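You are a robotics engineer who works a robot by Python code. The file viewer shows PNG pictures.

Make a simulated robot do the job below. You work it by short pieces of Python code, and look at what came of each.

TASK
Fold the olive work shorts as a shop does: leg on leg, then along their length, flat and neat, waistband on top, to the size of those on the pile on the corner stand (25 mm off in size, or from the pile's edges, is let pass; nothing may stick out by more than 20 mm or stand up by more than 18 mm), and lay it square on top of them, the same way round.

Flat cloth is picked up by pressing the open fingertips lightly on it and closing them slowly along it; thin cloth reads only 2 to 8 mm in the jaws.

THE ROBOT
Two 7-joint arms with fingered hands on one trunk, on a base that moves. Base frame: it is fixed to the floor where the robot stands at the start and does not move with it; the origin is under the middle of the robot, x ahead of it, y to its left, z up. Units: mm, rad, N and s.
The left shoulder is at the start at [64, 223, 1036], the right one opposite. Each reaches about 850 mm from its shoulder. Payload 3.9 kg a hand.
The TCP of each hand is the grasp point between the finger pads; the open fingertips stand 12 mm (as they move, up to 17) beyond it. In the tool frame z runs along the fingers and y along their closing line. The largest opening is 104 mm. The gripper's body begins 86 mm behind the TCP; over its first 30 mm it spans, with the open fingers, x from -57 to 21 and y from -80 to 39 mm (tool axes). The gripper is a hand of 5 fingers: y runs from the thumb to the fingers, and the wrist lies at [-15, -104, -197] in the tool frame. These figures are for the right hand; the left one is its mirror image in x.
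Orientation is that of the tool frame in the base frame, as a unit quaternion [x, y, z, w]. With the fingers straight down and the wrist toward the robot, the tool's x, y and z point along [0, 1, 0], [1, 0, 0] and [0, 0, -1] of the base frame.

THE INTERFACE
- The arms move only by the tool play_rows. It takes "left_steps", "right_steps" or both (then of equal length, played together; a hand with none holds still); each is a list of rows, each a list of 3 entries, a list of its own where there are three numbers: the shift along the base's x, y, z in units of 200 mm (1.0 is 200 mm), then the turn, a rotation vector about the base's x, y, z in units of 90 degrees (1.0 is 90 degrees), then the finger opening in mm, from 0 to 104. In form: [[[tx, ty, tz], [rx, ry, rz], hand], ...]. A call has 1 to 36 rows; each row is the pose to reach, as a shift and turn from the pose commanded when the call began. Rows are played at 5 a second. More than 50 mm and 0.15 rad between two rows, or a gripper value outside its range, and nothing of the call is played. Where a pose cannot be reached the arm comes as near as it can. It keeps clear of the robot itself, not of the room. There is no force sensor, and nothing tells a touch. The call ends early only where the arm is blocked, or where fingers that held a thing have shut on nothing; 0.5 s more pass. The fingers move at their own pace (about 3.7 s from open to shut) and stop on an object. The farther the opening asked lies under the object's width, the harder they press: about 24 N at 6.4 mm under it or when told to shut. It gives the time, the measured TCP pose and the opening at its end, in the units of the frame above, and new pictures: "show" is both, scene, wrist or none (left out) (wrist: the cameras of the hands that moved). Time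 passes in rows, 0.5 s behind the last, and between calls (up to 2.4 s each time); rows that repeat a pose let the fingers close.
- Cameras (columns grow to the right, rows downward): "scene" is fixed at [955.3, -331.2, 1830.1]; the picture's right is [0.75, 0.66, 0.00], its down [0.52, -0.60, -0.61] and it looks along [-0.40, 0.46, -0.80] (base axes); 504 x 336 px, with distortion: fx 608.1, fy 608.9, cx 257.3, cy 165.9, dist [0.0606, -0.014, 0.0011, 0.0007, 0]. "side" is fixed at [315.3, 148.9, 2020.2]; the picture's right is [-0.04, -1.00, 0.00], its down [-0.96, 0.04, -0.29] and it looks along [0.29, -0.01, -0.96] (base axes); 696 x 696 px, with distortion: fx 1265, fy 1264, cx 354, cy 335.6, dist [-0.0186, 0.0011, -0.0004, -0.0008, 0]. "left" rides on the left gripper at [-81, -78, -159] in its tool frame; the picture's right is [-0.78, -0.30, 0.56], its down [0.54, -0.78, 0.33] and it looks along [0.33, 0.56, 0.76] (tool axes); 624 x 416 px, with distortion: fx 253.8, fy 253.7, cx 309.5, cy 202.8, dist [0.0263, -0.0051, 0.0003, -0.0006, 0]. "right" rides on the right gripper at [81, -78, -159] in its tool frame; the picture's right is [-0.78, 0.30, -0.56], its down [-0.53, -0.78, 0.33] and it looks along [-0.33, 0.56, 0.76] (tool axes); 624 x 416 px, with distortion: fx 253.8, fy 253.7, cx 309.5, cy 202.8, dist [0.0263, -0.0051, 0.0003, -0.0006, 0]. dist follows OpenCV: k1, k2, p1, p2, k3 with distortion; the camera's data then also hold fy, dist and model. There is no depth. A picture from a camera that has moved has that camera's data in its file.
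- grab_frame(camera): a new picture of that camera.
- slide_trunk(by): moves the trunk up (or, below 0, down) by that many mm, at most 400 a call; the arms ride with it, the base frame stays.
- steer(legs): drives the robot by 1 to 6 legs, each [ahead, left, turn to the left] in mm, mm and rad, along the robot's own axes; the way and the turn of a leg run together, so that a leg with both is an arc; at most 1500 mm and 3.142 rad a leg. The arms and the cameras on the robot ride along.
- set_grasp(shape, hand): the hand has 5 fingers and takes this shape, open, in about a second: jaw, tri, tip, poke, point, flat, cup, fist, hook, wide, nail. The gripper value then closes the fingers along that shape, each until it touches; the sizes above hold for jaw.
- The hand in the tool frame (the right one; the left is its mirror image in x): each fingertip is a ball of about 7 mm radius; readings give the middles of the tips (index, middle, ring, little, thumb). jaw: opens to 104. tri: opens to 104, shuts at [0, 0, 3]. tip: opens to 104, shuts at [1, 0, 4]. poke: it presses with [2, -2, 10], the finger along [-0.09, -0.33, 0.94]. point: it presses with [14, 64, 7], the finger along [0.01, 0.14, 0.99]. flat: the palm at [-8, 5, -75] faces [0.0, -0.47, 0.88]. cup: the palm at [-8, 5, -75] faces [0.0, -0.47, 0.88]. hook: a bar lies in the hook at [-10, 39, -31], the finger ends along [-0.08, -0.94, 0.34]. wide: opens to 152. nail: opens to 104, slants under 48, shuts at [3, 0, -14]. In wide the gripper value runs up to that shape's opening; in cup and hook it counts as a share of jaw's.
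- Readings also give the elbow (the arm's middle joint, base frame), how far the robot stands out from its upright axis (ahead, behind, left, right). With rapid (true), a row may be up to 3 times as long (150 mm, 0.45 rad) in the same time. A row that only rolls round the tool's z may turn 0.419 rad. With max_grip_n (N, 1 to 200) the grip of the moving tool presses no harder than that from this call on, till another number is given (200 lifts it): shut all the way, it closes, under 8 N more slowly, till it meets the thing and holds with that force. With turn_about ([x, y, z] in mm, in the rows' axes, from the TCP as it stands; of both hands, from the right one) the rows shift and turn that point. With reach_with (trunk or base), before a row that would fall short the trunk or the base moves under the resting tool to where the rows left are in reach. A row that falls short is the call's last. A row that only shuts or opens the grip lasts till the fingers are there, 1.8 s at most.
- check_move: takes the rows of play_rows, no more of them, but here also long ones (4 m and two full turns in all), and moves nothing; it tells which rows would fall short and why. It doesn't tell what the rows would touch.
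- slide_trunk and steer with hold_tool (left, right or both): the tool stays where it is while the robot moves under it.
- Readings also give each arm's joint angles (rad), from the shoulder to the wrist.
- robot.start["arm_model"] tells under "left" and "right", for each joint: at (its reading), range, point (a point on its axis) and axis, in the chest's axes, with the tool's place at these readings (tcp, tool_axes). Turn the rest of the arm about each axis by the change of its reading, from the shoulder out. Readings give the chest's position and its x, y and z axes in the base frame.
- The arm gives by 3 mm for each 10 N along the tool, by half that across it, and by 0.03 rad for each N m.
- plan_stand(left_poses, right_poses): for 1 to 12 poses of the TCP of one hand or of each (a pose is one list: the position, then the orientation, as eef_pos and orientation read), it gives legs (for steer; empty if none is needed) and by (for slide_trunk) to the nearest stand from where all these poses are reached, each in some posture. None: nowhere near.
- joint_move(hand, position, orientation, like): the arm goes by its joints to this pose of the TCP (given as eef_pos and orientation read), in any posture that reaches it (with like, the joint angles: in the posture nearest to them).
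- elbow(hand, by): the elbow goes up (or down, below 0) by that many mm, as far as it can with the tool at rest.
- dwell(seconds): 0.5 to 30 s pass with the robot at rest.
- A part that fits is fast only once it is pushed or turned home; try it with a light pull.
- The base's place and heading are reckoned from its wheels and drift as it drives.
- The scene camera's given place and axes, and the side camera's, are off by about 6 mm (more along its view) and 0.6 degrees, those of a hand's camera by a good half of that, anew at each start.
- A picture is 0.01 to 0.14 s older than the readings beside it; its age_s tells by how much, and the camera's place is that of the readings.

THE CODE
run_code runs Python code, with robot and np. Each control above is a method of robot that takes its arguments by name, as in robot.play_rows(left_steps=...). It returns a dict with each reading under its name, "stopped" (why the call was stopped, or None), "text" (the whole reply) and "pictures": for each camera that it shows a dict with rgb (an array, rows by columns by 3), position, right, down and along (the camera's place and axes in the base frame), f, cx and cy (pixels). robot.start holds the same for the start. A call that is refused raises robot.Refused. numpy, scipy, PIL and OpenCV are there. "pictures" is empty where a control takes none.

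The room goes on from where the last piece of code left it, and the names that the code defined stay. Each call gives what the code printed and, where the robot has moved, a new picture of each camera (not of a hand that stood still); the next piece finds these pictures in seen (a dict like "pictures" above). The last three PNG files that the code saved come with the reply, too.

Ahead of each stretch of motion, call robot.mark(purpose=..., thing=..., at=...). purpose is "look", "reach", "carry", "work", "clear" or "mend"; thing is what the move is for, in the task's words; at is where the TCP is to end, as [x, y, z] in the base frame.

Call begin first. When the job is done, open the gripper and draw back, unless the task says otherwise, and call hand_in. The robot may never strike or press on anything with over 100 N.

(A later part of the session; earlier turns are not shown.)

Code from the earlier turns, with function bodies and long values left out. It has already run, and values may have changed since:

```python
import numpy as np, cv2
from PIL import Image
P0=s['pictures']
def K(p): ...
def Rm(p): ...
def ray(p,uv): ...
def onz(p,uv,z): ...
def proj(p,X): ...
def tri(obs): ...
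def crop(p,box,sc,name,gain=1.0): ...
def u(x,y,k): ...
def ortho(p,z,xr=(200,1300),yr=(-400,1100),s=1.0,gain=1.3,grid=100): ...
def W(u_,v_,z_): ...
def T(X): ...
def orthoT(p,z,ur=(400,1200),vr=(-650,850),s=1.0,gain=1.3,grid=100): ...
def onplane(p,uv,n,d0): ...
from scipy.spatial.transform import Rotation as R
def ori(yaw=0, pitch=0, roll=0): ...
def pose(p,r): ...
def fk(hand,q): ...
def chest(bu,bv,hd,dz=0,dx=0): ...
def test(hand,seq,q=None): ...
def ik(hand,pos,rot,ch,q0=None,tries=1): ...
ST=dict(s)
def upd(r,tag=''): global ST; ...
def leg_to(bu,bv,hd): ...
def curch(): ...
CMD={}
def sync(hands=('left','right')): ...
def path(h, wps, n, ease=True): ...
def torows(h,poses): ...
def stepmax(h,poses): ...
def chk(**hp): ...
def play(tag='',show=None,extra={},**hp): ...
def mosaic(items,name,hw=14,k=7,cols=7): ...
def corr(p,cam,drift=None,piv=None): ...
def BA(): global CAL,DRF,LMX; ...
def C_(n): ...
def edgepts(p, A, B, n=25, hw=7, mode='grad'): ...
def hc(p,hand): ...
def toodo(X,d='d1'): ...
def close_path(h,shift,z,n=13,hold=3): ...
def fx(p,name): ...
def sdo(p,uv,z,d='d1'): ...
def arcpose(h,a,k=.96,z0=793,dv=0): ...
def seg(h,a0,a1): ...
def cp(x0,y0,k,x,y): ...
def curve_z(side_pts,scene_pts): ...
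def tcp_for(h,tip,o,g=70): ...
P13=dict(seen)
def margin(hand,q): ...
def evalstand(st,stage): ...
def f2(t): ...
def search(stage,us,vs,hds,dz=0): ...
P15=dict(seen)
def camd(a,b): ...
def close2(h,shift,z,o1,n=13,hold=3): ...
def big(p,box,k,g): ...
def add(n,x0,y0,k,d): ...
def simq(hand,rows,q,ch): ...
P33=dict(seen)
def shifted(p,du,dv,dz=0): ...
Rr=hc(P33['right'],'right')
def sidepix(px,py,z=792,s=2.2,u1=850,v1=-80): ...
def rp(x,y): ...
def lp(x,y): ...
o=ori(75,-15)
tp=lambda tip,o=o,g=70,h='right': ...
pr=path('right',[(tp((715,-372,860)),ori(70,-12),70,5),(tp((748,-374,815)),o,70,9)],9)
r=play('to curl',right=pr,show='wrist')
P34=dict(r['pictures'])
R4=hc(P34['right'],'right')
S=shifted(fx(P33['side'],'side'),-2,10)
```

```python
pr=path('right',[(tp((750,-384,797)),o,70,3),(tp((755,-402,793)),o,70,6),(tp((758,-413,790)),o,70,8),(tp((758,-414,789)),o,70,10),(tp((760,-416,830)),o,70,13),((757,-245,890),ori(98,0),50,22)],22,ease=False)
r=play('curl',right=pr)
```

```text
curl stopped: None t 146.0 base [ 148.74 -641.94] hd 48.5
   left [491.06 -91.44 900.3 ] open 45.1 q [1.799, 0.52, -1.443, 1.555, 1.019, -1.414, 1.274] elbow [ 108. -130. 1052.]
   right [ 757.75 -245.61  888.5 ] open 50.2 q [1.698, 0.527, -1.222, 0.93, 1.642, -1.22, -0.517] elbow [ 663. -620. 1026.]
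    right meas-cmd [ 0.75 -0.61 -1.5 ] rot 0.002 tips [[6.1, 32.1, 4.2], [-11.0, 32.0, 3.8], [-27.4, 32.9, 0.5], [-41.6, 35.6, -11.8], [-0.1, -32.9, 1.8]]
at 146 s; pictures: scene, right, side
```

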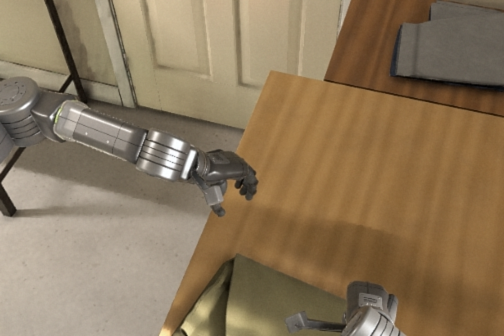

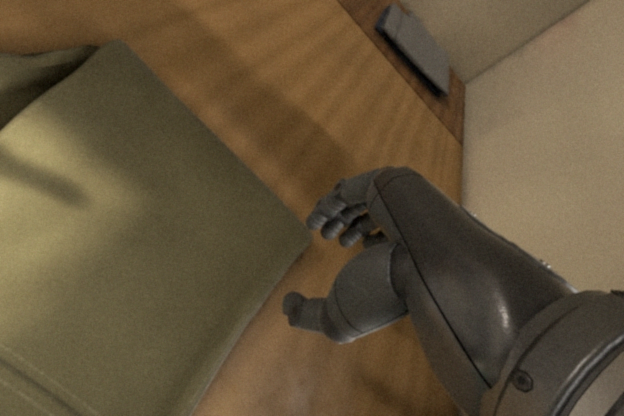

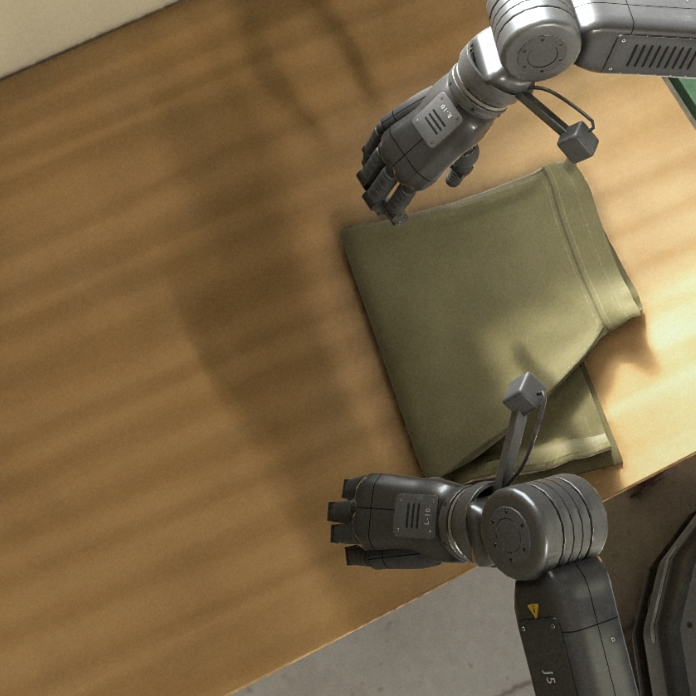

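```python
P35=dict(seen); P35['left']=robot.grab_frame(camera='left')['pictures']['left']
im=orthoT(fx(P35['side'],'side'),792,(400,850),(-500,-80),2.2,1.3,50); Image.fromarray(im).save('b.png')
crop(P35['side'],(520,130,660,340),5,'a.png',1.2)
crop(P35['left'],(370,30,624,416),3,'c.png',1.6)
```

```text
at 146 s; pictures: b.png, a.png, c.png
```

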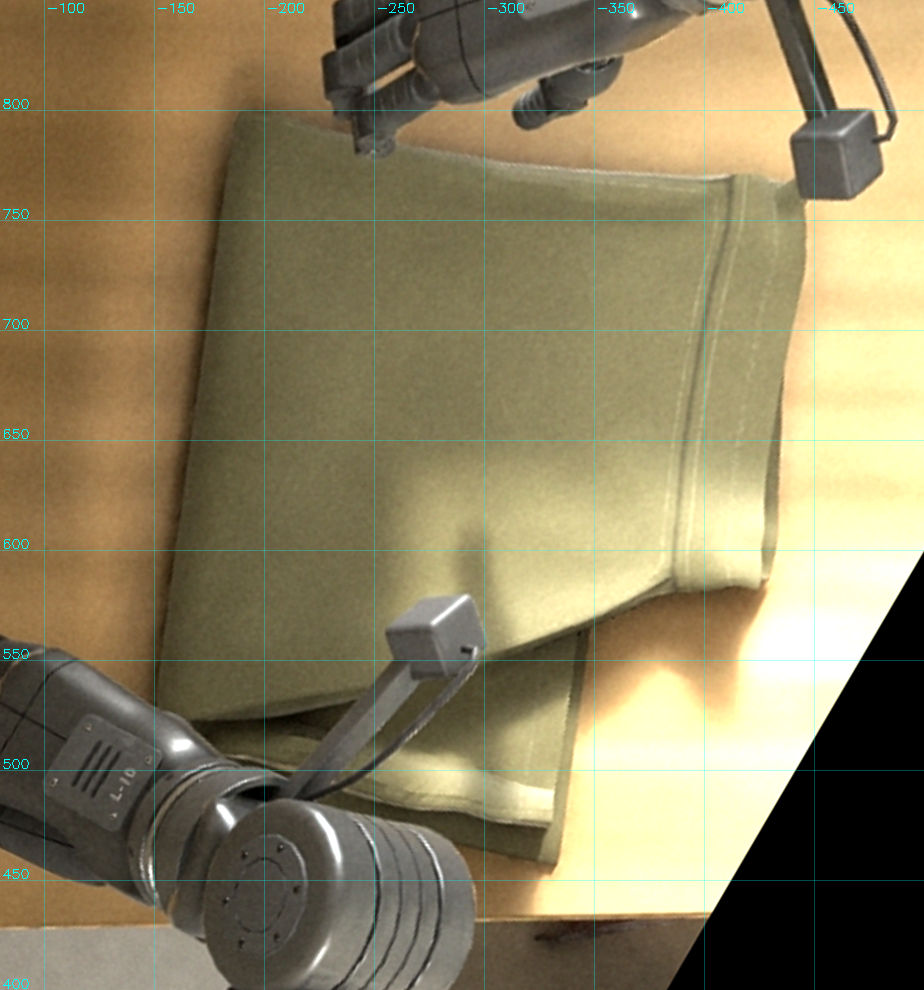

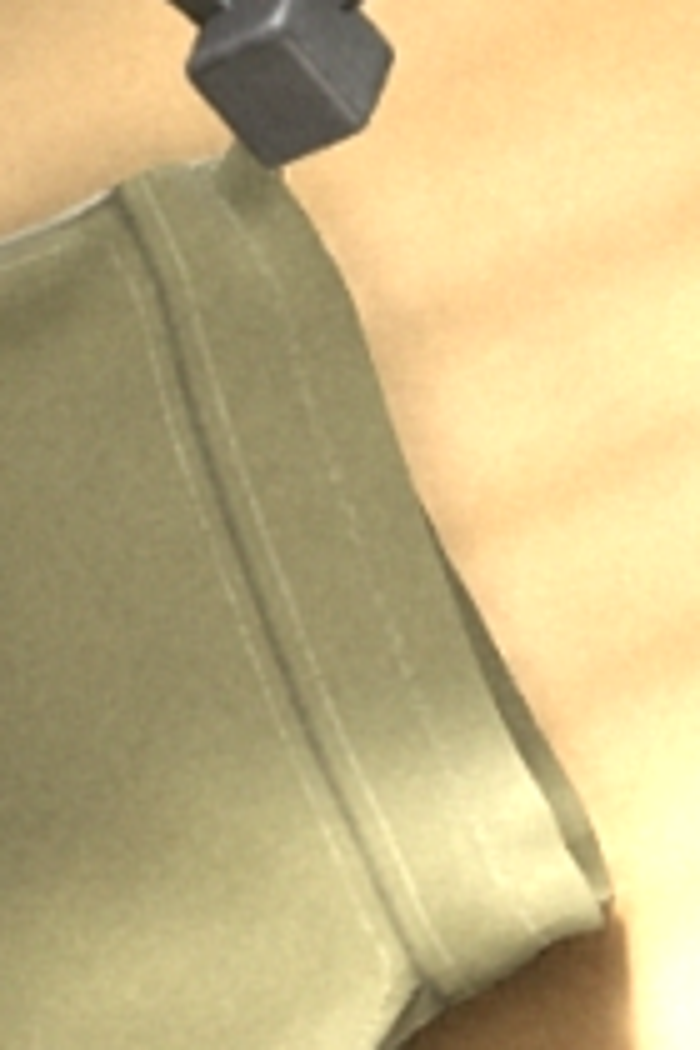

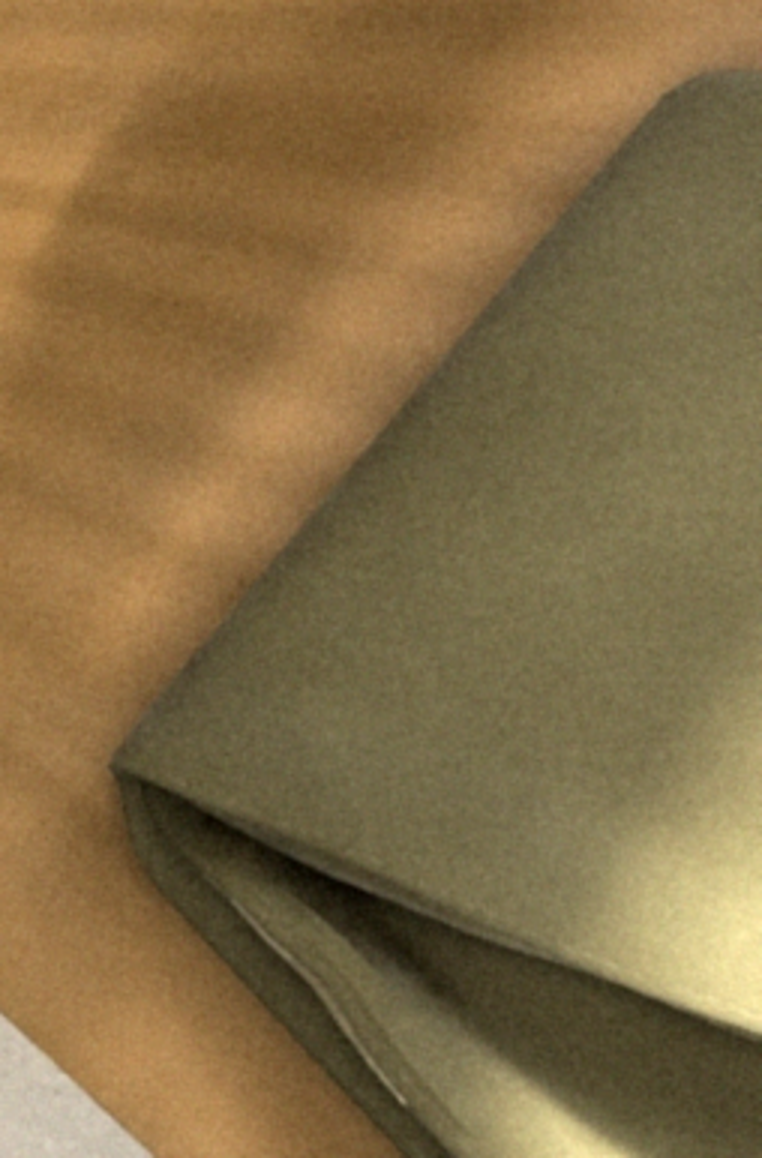

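```python
oL=ori(8,-15,-6); oR=ori(80,-15,0)
def tipL(t,o=None,g=70): return tuple(tcp_for('left',t,oL if o is None else o,g))
def tipR(t,o=None,g=70): return tuple(tcp_for('right',t,oR if o is None else o,g))
pl=path('left',[(tipL((590,-300,880)),ori(25,-10,-6),70),(tipL((622,-398,830)),oL,70)],14)
pr=path('right',[(tipR((757,-410,850)),oR,70),(tipR((757,-421,832)),oR,70)],14)
print([(round(e,1),el.round().tolist(),q.round(1).tolist()) for e,q,el in simq('left',pl,ST['left_joint angles'],curch())][::3])
print([camd(a,b) for a,b in zip(pl,pr)])
c=chk(left=pl,right=pr)
```

```text
[(np.float64(0.0), [114.0, -131.0, 1051.0], [1.8, 0.5, -1.4, 1.6, 1.0, -1.4, 1.3]), (np.float64(0.0), [137.0, -139.0, 1052.0], [1.8, 0.4, -1.4, 1.6, 1.1, -1.4, 1.2]), (np.float64(0.0), [177.0, -156.0, 1052.0], [1.8, 0.3, -1.4, 1.6, 1.2, -1.4, 1.1]), (np.float64(0.0), [225.0, -186.0, 1048.0], [1.8, 0.1, -1.4, 1.5, 1.3, -1.4, 1.0]), (np.float64(0.0), [261.0, -218.0, 1031.0], [1.7, -0.0, -1.4, 1.4, 1.3, -1.4, 0.8])]
[224, 216, 207, 196, 185, 173, 162, 150, 140, 129, 118, 110, 105, 101]
{'left': (np.float64(30.2), 0.087), 'right': (np.float64(19.9), 0.04)}
every row is in reach
left fingertips at the last pose, as now bent (base frame): [[724.0, -129.0, 835.0], [714.0, -114.0, 833.0], [707.0, -99.0, 835.0], [702.0, -83.0, 844.0], [670.0, -154.0, 851.0]]
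right fingertips at the last pose, as now bent (base frame): [[856.0, -94.0, 834.0], [873.0, -90.0, 834.0], [889.0, -84.0, 838.0], [901.0, -76.0, 849.0], [877.0, -154.0, 851.0]]
at 146 s; pictures: scene, side
```

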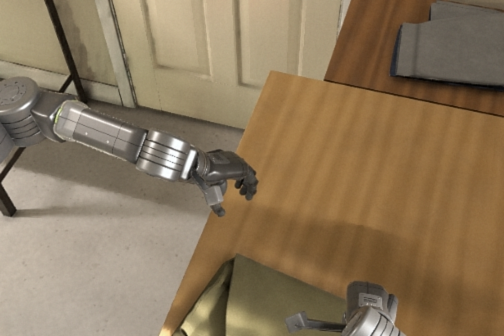

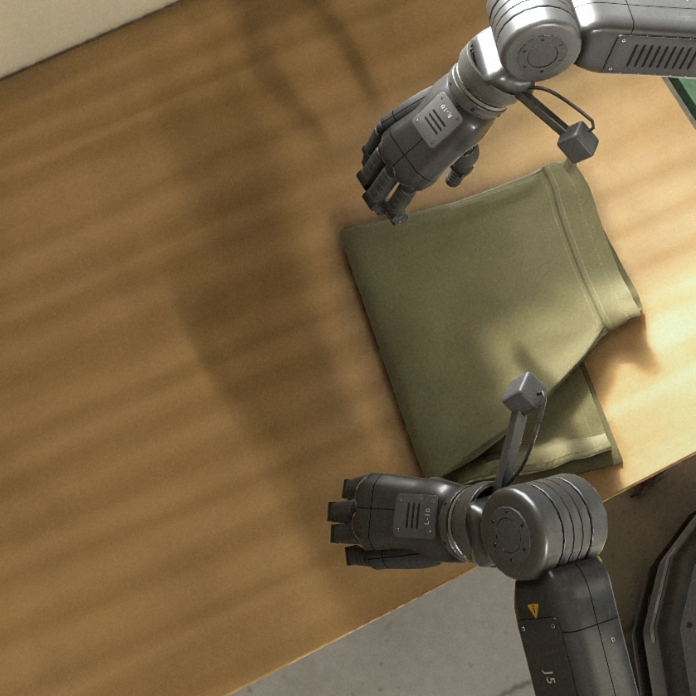

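```python
robot.mark(purpose='mend',thing='curled waistband corners of the olive work shorts',at=W(*tipR((759,-428,791))).tolist())
r=play('to corners',left=pl,right=pr,show='wrist')
P36=dict(r['pictures']); 
a=big(P36['right'],(20,60,400,330),3,1.2); Image.fromarray(a).save('a.png')
a=big(P36['left'],(220,60,600,330),3,1.2); Image.fromarray(a).save('b.png')
```

```text
to corners stopped: None t 150.1 base [ 148.74 -641.94] hd 48.5
   left [ 582.62 -405.68  846.  ] open 68.9 q [1.765, -0.04, -1.503, 1.41, 1.361, -1.297, 0.812] elbow [ 264. -225. 1042.]
   right [ 748.38 -459.88  845.4 ] open 69.3 q [1.63, 1.094, -1.316, 1.655, 1.524, -1.333, 0.0] elbow [ 680. -804. 1022.]
    left meas-cmd [-0.67  0.35  0.98] rot 0.003 tips [[-6.3, 42.3, 4.1], [11.0, 42.1, 3.7], [27.3, 43.4, 0.1], [42.7, 43.7, -13.1], [-0.1, -42.6, 3.3]]
    right meas-cmd [ 1.2  -0.46 -1.33] rot 0.004 tips [[5.7, 41.8, 4.2], [-10.7, 42.5, 3.6], [-28.4, 43.9, -0.3], [-41.8, 40.1, -11.8], [0.1, -42.5, 3.2]]
at 150 s; pictures: scene, right, left, side, a.png, b.png
```

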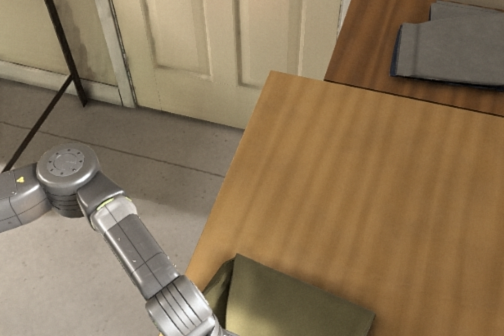

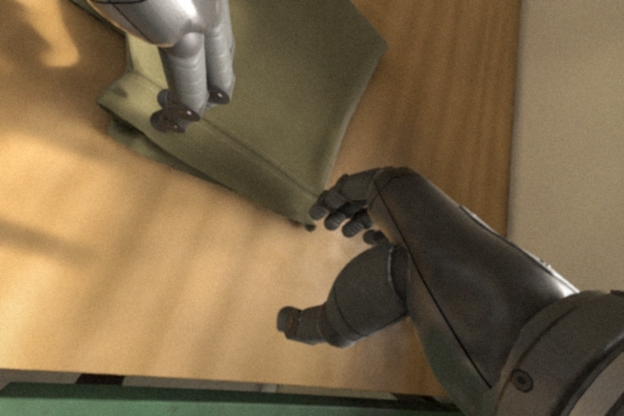

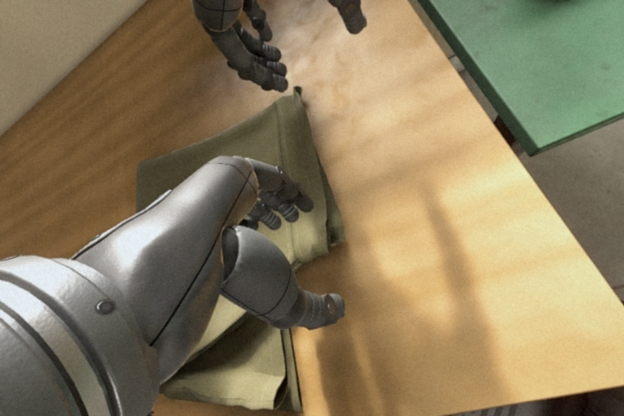

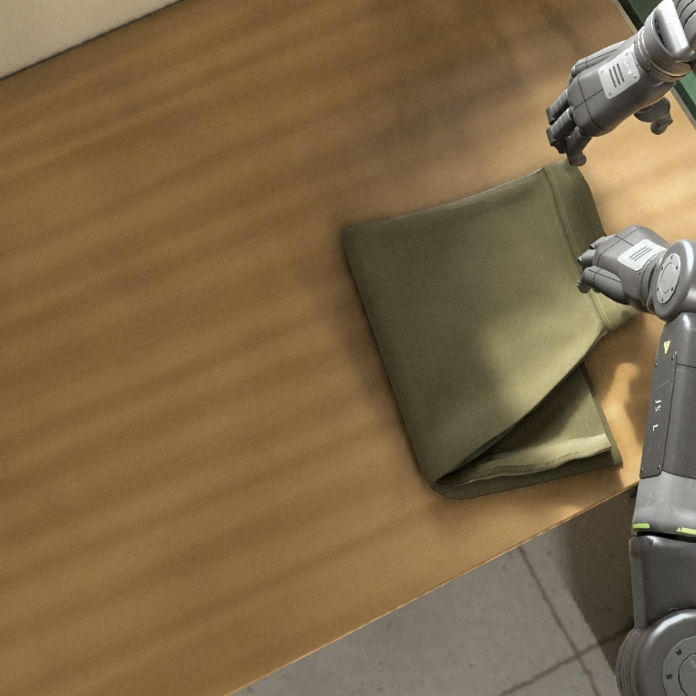

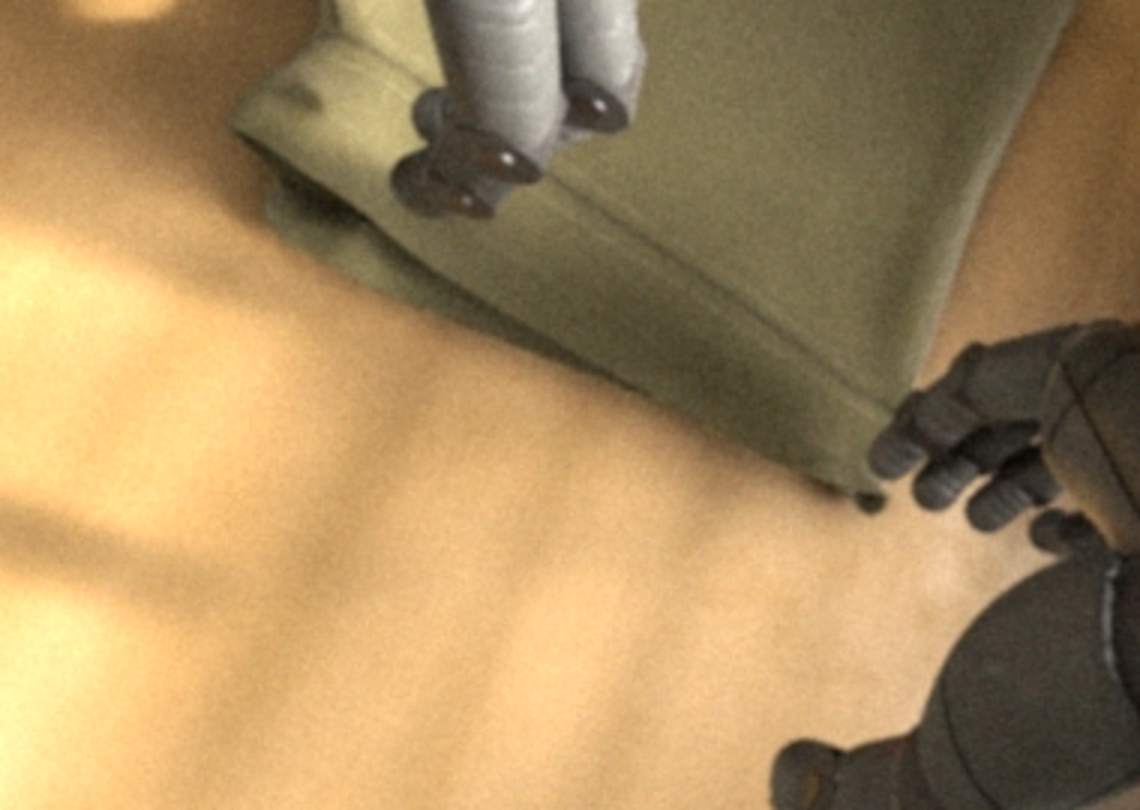

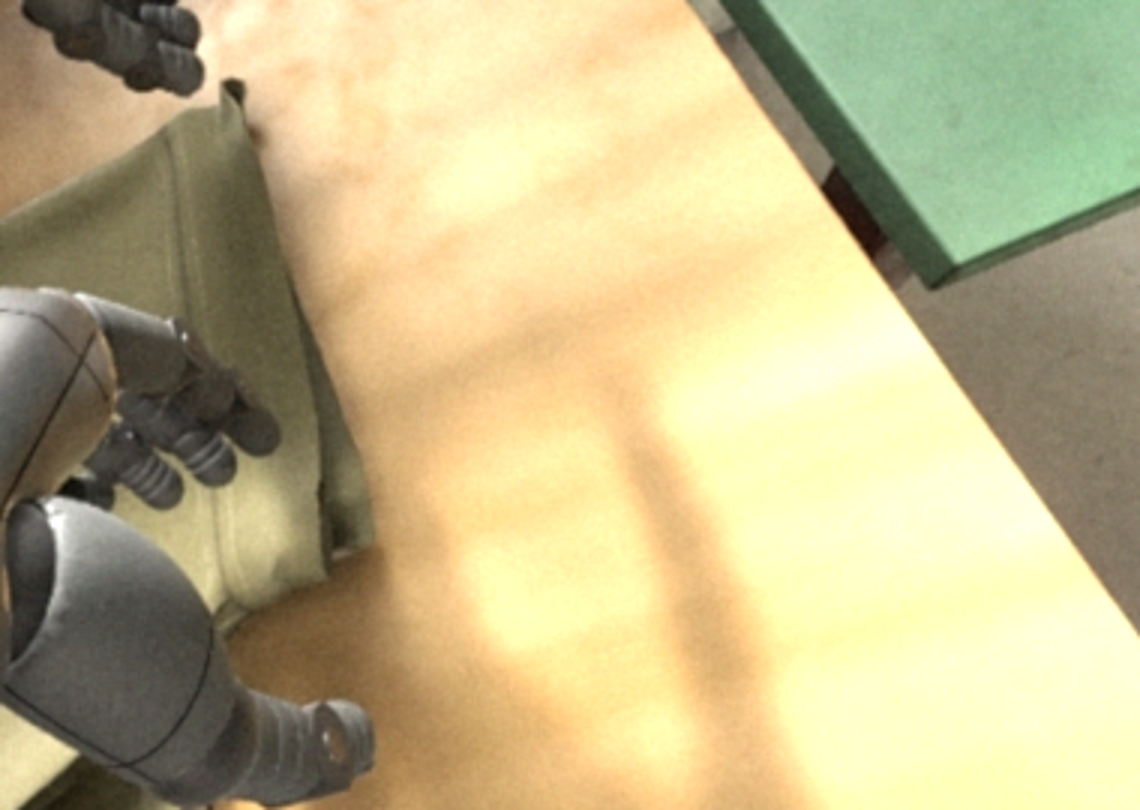

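```python
P36['side']=seen['side']; P36['scene']=seen['scene']
R6=hc(P36['right'],'right'); L6=hc(P36['left'],'left')
ra=lambda x,y:(20+(x+.5)/3-.5,60+(y+.5)/3-.5); la=lambda x,y:(220+(x+.5)/3-.5,60+(y+.5)/3-.5)
for nm,a,b in [('curl top',(870,502),(233,88)),('waist top',(230,126),(329,580)),('waist lower',(268,222),(375,545)),('seam end',(327,33),(228,603)),('seam centre',(900,418),(165,128)),('R index',(893,455),(183,74))]:
    X,e=tri([(R6,ra(*a)),(L6,la(*b))]); print(nm,T(X).round(1),e)
def tips(h):
    o=R.from_quat(ST[h+'_orientation']); return T(np.array(ST[h+'_eef_pos'])+o.apply(np.array(ST[h+'_fingertips'])))
print(tips('right').round(1)); print(tips('left').round(1))
crop(P36['left'],(265,70,325,130),14,'a.png',1.2)
crop(P36['left'],(150,290,330,416),6,'b.png',1.3)
crop(P36['side'],(410,340,640,520),5,'c.png',1.5)
```

```text
curl top [ 763.3 -426.4  797.3] [1.3, 1.3]
waist top [ 578.9 -404.1  802.5] [0.4, 0.4]
waist lower [ 586.9 -415.9  780.3] [0.3, 0.3]
seam end [ 583.  -368.7  798.5] [1.8, 1.8]
seam centre [ 766.8 -394.5  793.2] [1.4, 1.4]
R index [ 751.3 -418.3  828.3] [1.1, 1.1]
[[ 749.4 -420.2  830.5]
 [ 765.7 -422.2  830.9]
 [ 783.6 -422.9  834.3]
 [ 796.7 -425.8  846.3]
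 [ 741.2 -501.1  853.3]]
[[ 623.2 -406.6  831.8]
 [ 620.2 -389.6  830.5]
 [ 619.5 -373.   832. ]
 [ 620.4 -356.   843.1]
 [ 541.1 -412.1  853.8]]
at 150 s; pictures: a.png, b.png, c.png
```

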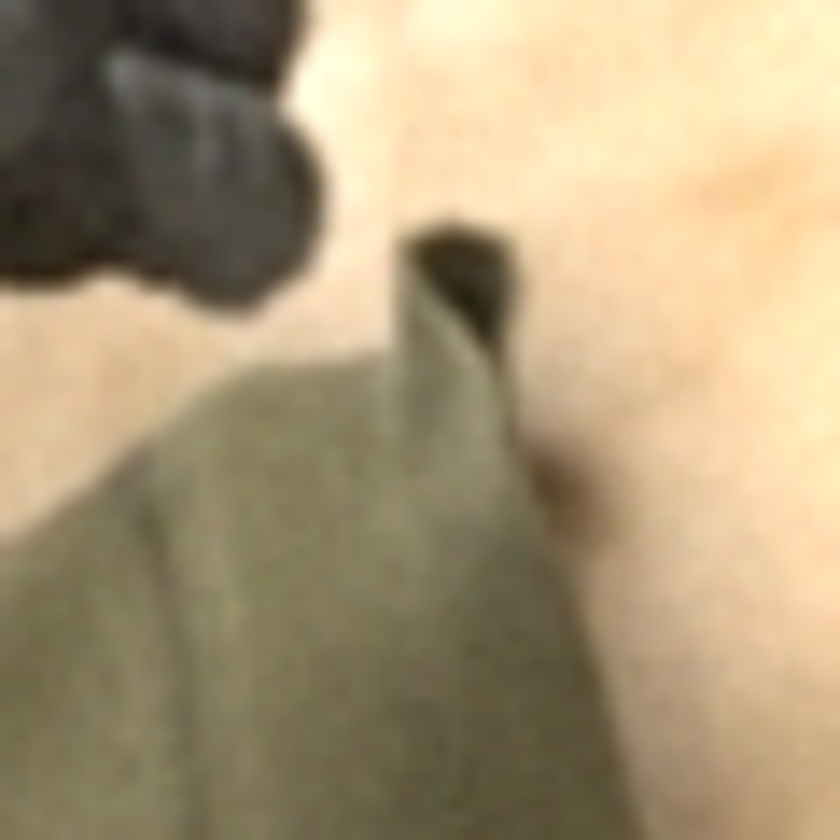

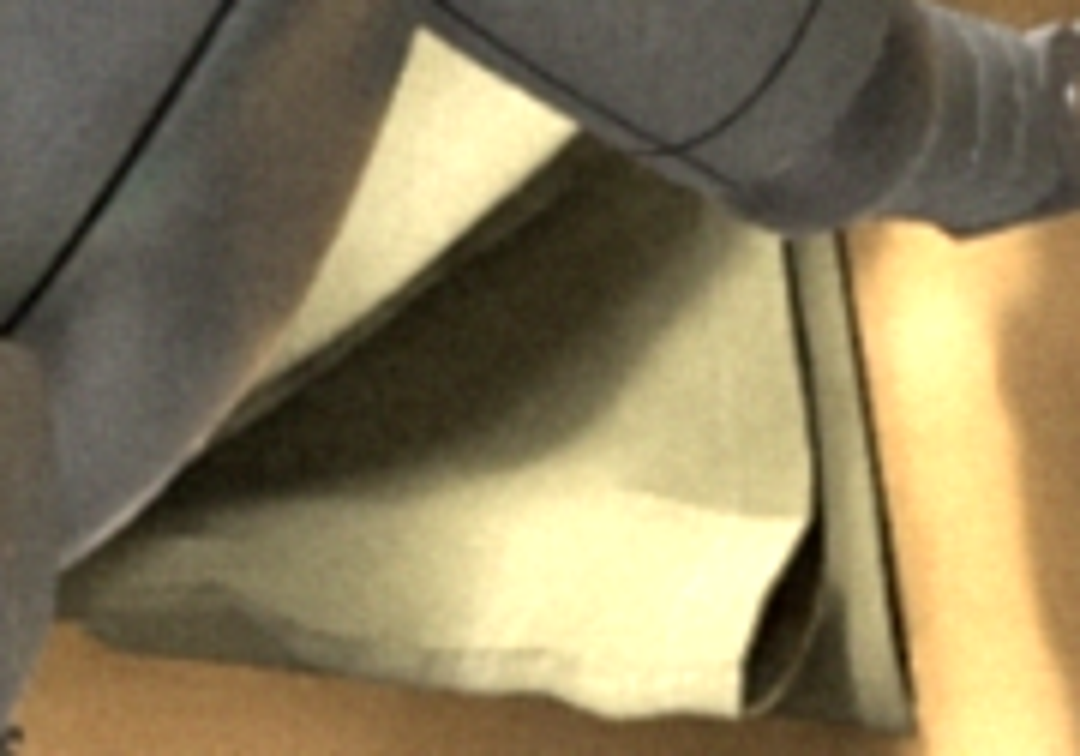

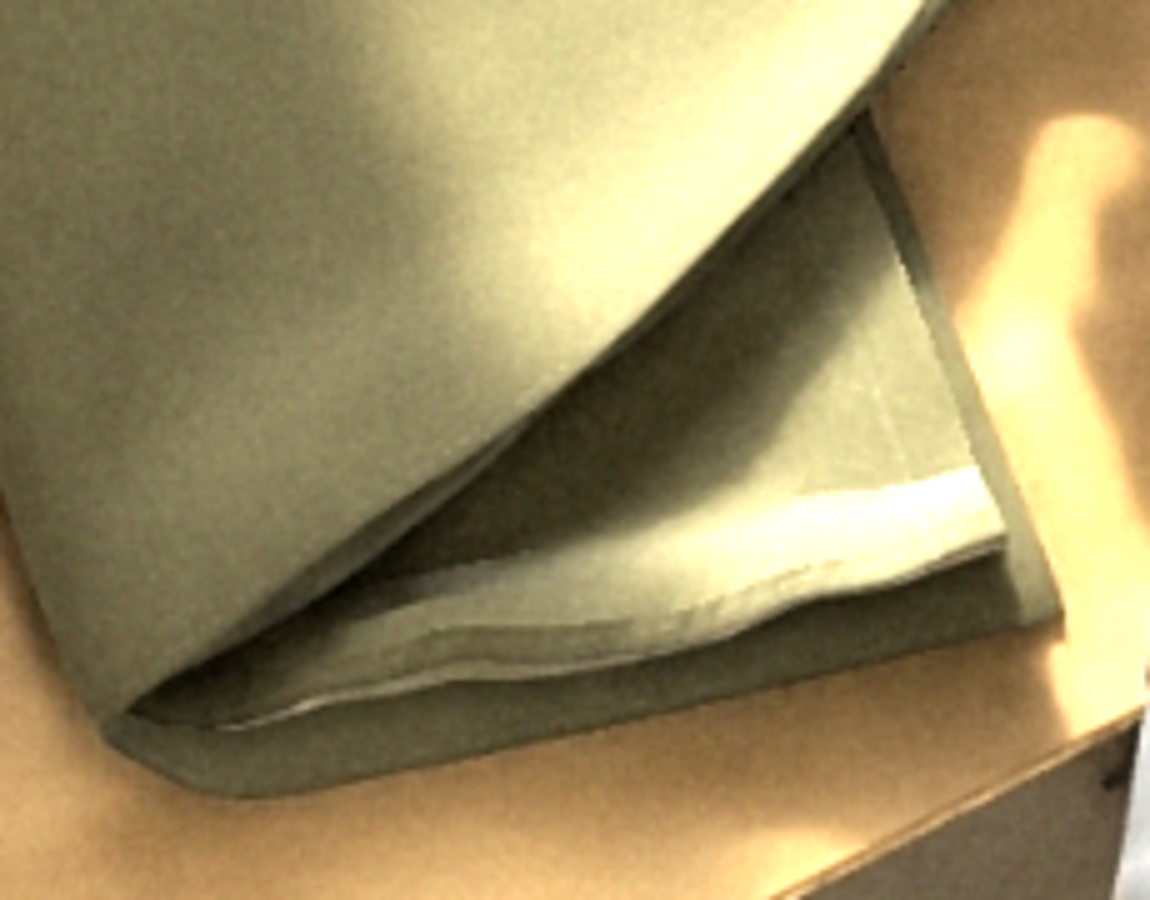

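```python
ims=[]
for i in range(0,31):
    p=globals().get('P%d'%i)
    if p is None: continue
    if 'side' in p:
        a=cv2.resize(p['side']['rgb'],(232,232),interpolation=cv2.INTER_AREA); a=np.ascontiguousarray(a); cv2.putText(a,'P%d'%i,(4,16),0,0.55,(255,255,0),2); ims.append(a)
    print(i,list(p.keys()),end='; ')
while len(ims)%6: ims.append(np.zeros_like(ims[0]))
Image.fromarray(np.vstack([np.hstack(ims[i:i+6]) for i in range(0,len(ims),6)])).save('a.png')
```

```text
0 ['scene', 'right', 'left', 'side']; 1 ['scene', 'right', 'left', 'side']; 2 ['scene', 'right', 'left', 'side']; 3 ['scene', 'right', 'left', 'side']; 4 ['scene', 'right', 'left', 'side']; 5 ['scene', 'right', 'left', 'side']; 6 ['scene', 'right', 'left', 'side']; 7 ['scene', 'right', 'left', 'side']; 8 ['scene', 'right', 'left', 'side']; 9 ['scene', 'right', 'left', 'side']; 10 ['scene', 'right', 'left', 'side']; 11 ['scene', 'right', 'left', 'side']; 12 ['scene', 'right', 'left', 'side']; 13 ['scene', 'right', 'left', 'side']; 14 ['scene', 'right', 'left', 'side']; 15 ['scene', 'right', 'left', 'side']; 16 ['scene', 'right', 'left', 'side']; 17 ['scene', 'right', 'left', 'side']; 18 ['scene', 'right', 'left', 'side']; 19 ['scene', 'right', 'left', 'side']; 20 ['scene', 'right', 'left', 'side']; 21 ['scene', 'right', 'left', 'side']; 22 ['scene', 'right', 'left', 'side']; 23 ['scene', 'right', 'left', 'side']; 24 ['scene', 'right', 'left', 'side']; 25 ['scene', 'right', 'left', 'side']; 26 ['scene', 'right', 'left', 'side']; 27 ['scene', 'right', 'left', 'side']; 28 ['scene', 'right', 'left', 'side']; 29 ['scene', 'right', 'left', 'side']; 30 ['scene', 'right', 'left', 'side'];
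at 150 s; pictures: a.png
```

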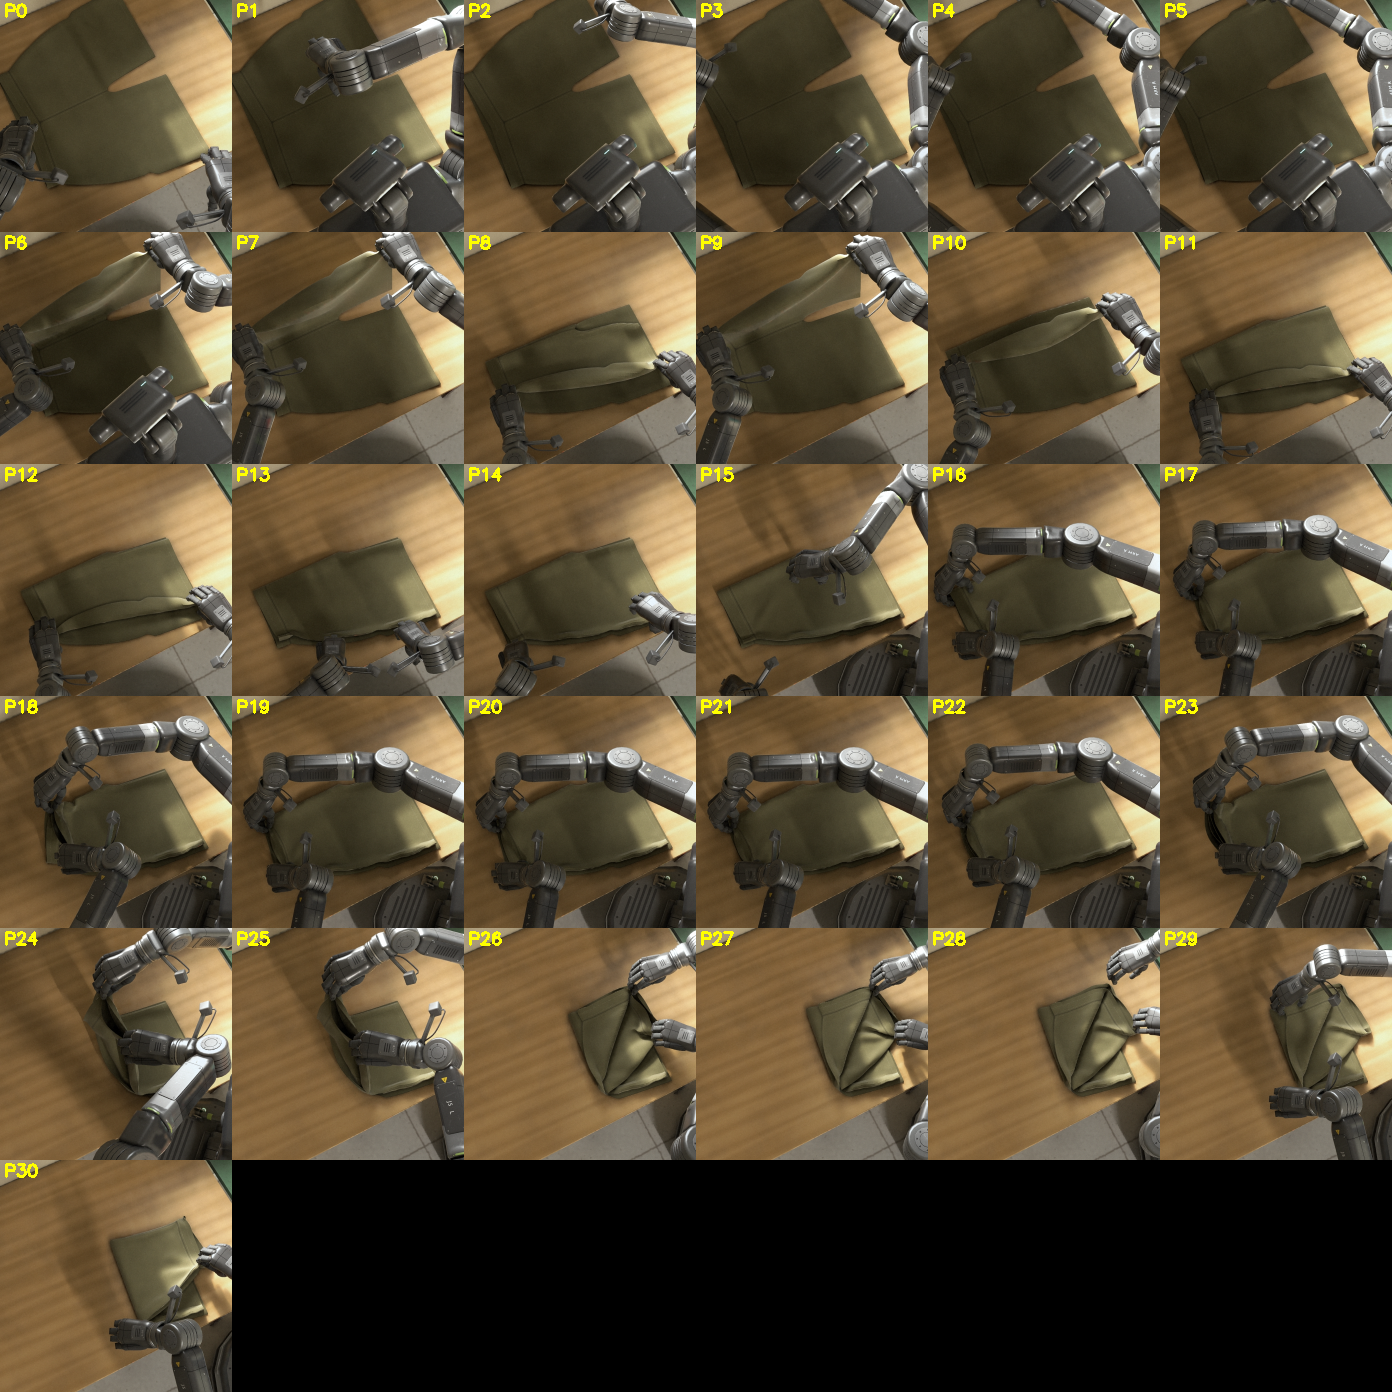

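```python
for nm,p in [('a',P0),('b',P13),('c',P15)]:
    im=orthoT(fx(p['side'],'side'),785,(400,1120) if nm=='a' else (400,850),(-400,250),1.6 if nm=='a' else 2.0,1.9,50); Image.fromarray(im).save(nm+'.png')
```

```text
at 150 s; pictures: a.png, b.png, c.png
```

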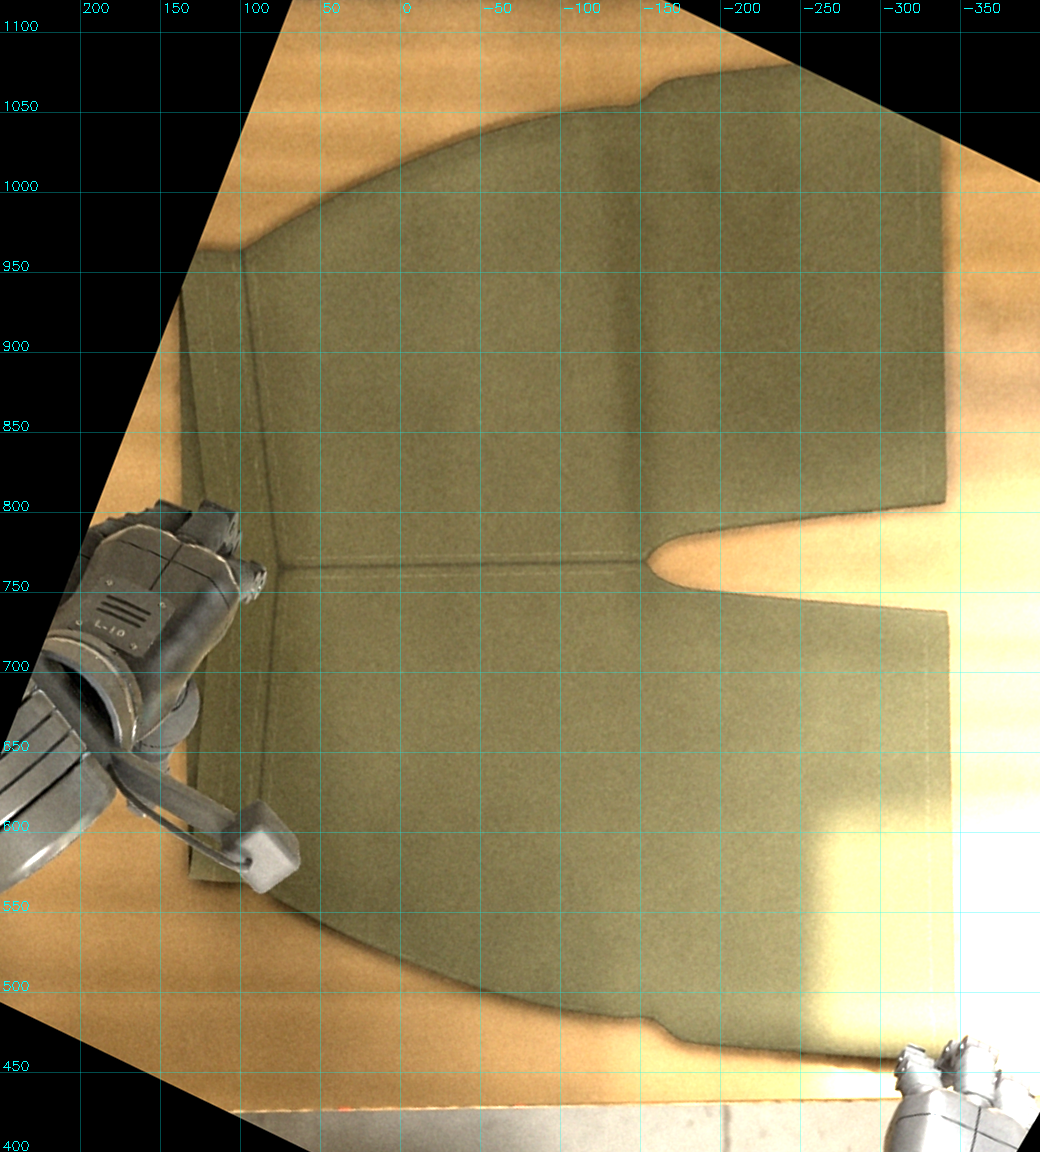

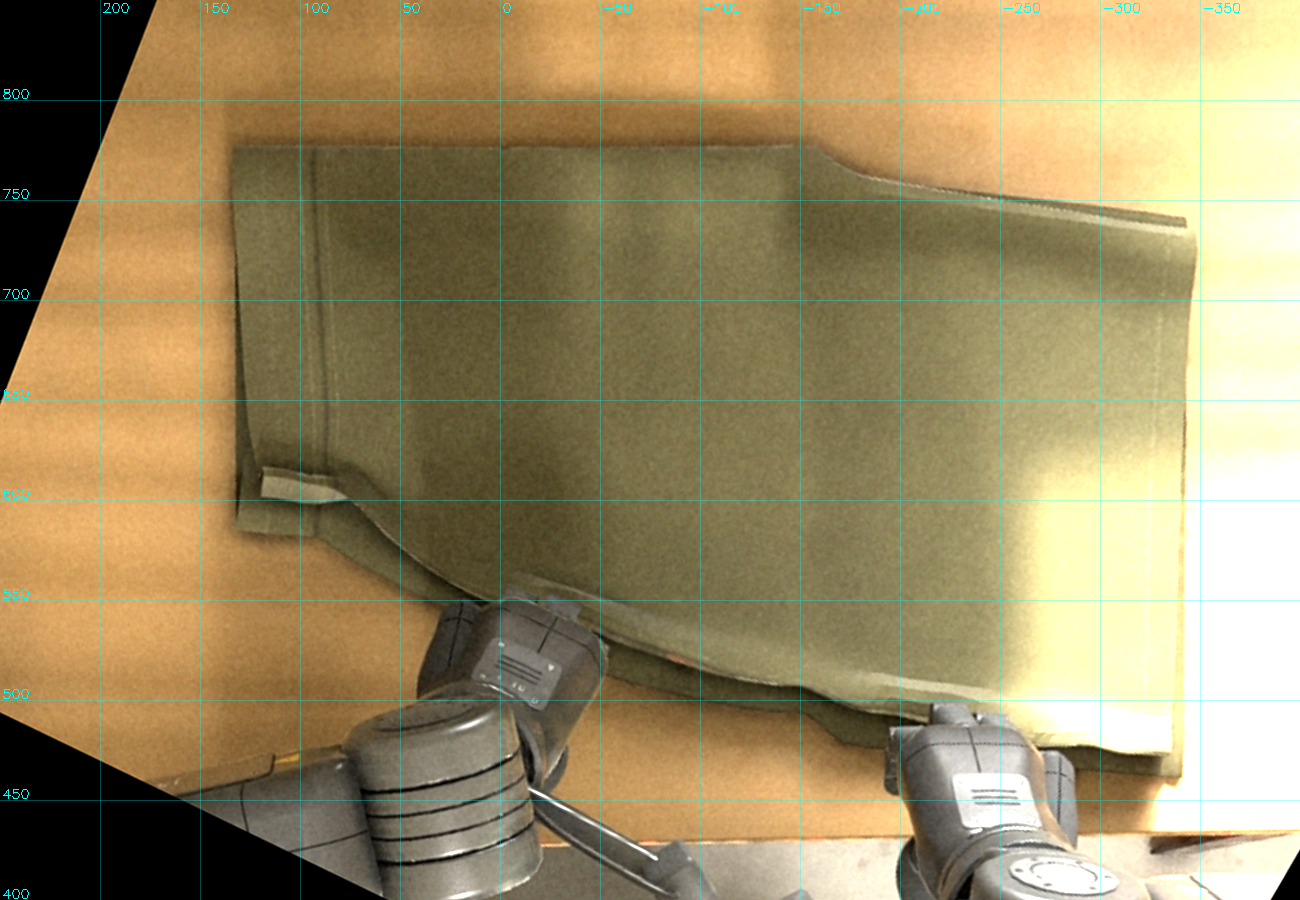

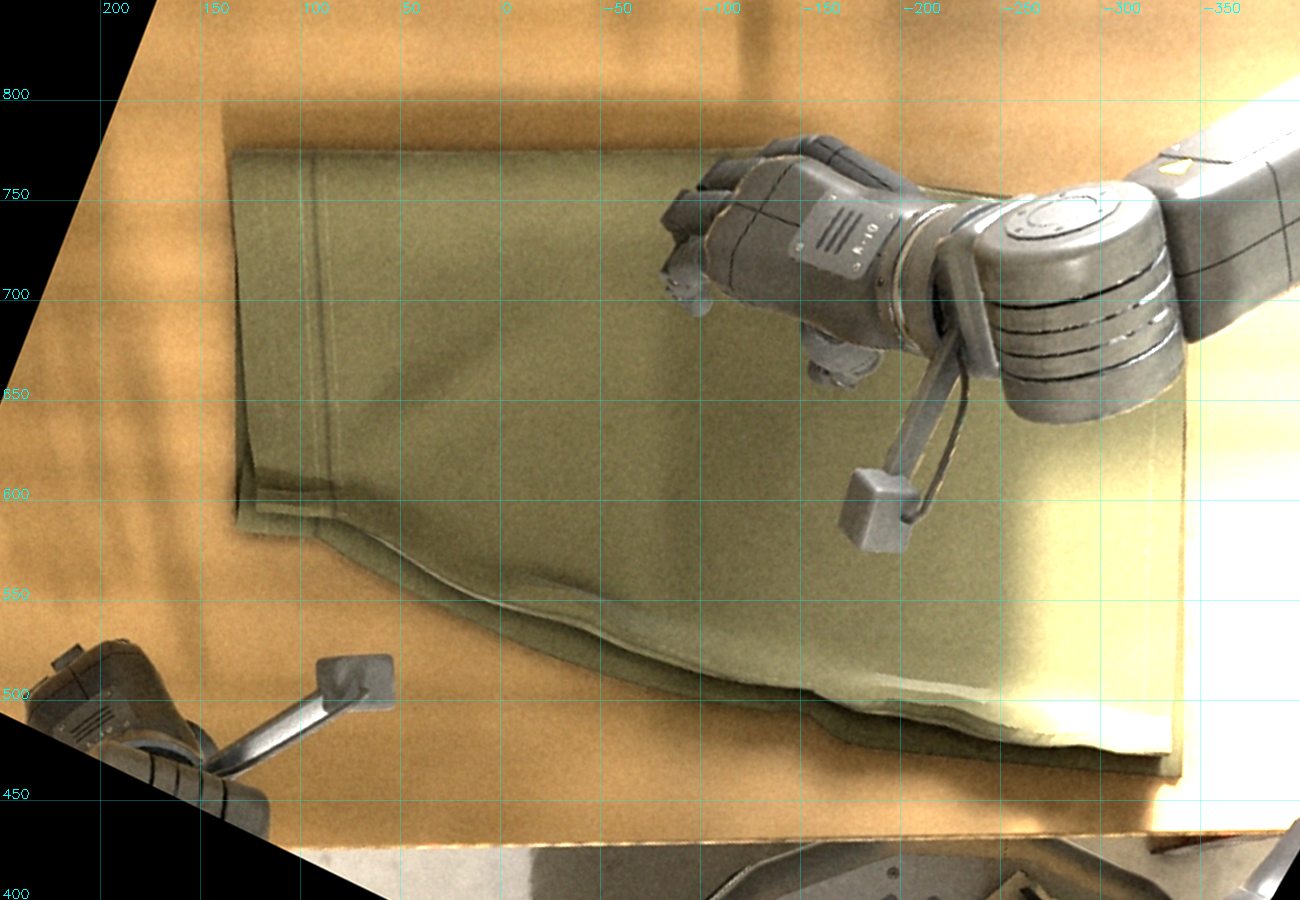

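```python
pr=path('right',[(tipR((754,-423,805)),oR,70,3),(tipR((755,-427,790)),oR,70,6),(tipR((755,-427,790)),oR,70,14),(tipR((755,-425,835)),oR,70,18)],18,ease=False)
pl=path('left',[(tipL((622,-402,805)),oL,70,3),(tipL((617,-402,796)),oL,70,6),(tipL((598,-400,793)),oL,70,9),(tipL((586,-399,791)),oL,70,12),(tipL((582,-398,790.5)),oL,70,14),(tipL((585,-395,840)),oL,70,18)],18,ease=False)
r=play('press corners',left=pl,right=pr,show='wrist')
P37=dict(r['pictures']); 
a=big(P37['right'],(20,60,400,330),3,1.2); Image.fromarray(a).save('a.png')
a=big(P37['left'],(220,30,600,300),3,1.2); Image.fromarray(a).save('b.png')
```

```text
press corners stopped: None t 154.1 base [ 148.74 -641.94] hd 48.5
   left [ 545.22 -403.09  856.  ] open 69.0 q [1.777, 0.059, -1.487, 1.587, 1.365, -1.33, 0.883] elbow [ 240. -202. 1046.]
   right [ 746.03 -463.76  849.  ] open 69.5 q [1.644, 1.108, -1.326, 1.67, 1.531, -1.333, 0.003] elbow [ 680. -808. 1025.]
    left meas-cmd [-1.06 -0.06  0.98] rot 0.001 tips [[-6.3, 42.3, 4.1], [11.9, 41.8, 4.9], [28.3, 42.2, 0.5], [42.7, 43.7, -13.1], [-0.1, -42.6, 3.3]]
    right meas-cmd [ 0.85 -0.35 -0.73] rot 0.002 tips [[5.7, 41.8, 4.2], [-10.7, 42.5, 3.6], [-28.4, 43.9, -0.3], [-41.8, 40.1, -11.8], [0.1, -42.5, 3.2]]
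at 154 s; pictures: scene, right, left, side, a.png, b.png
```

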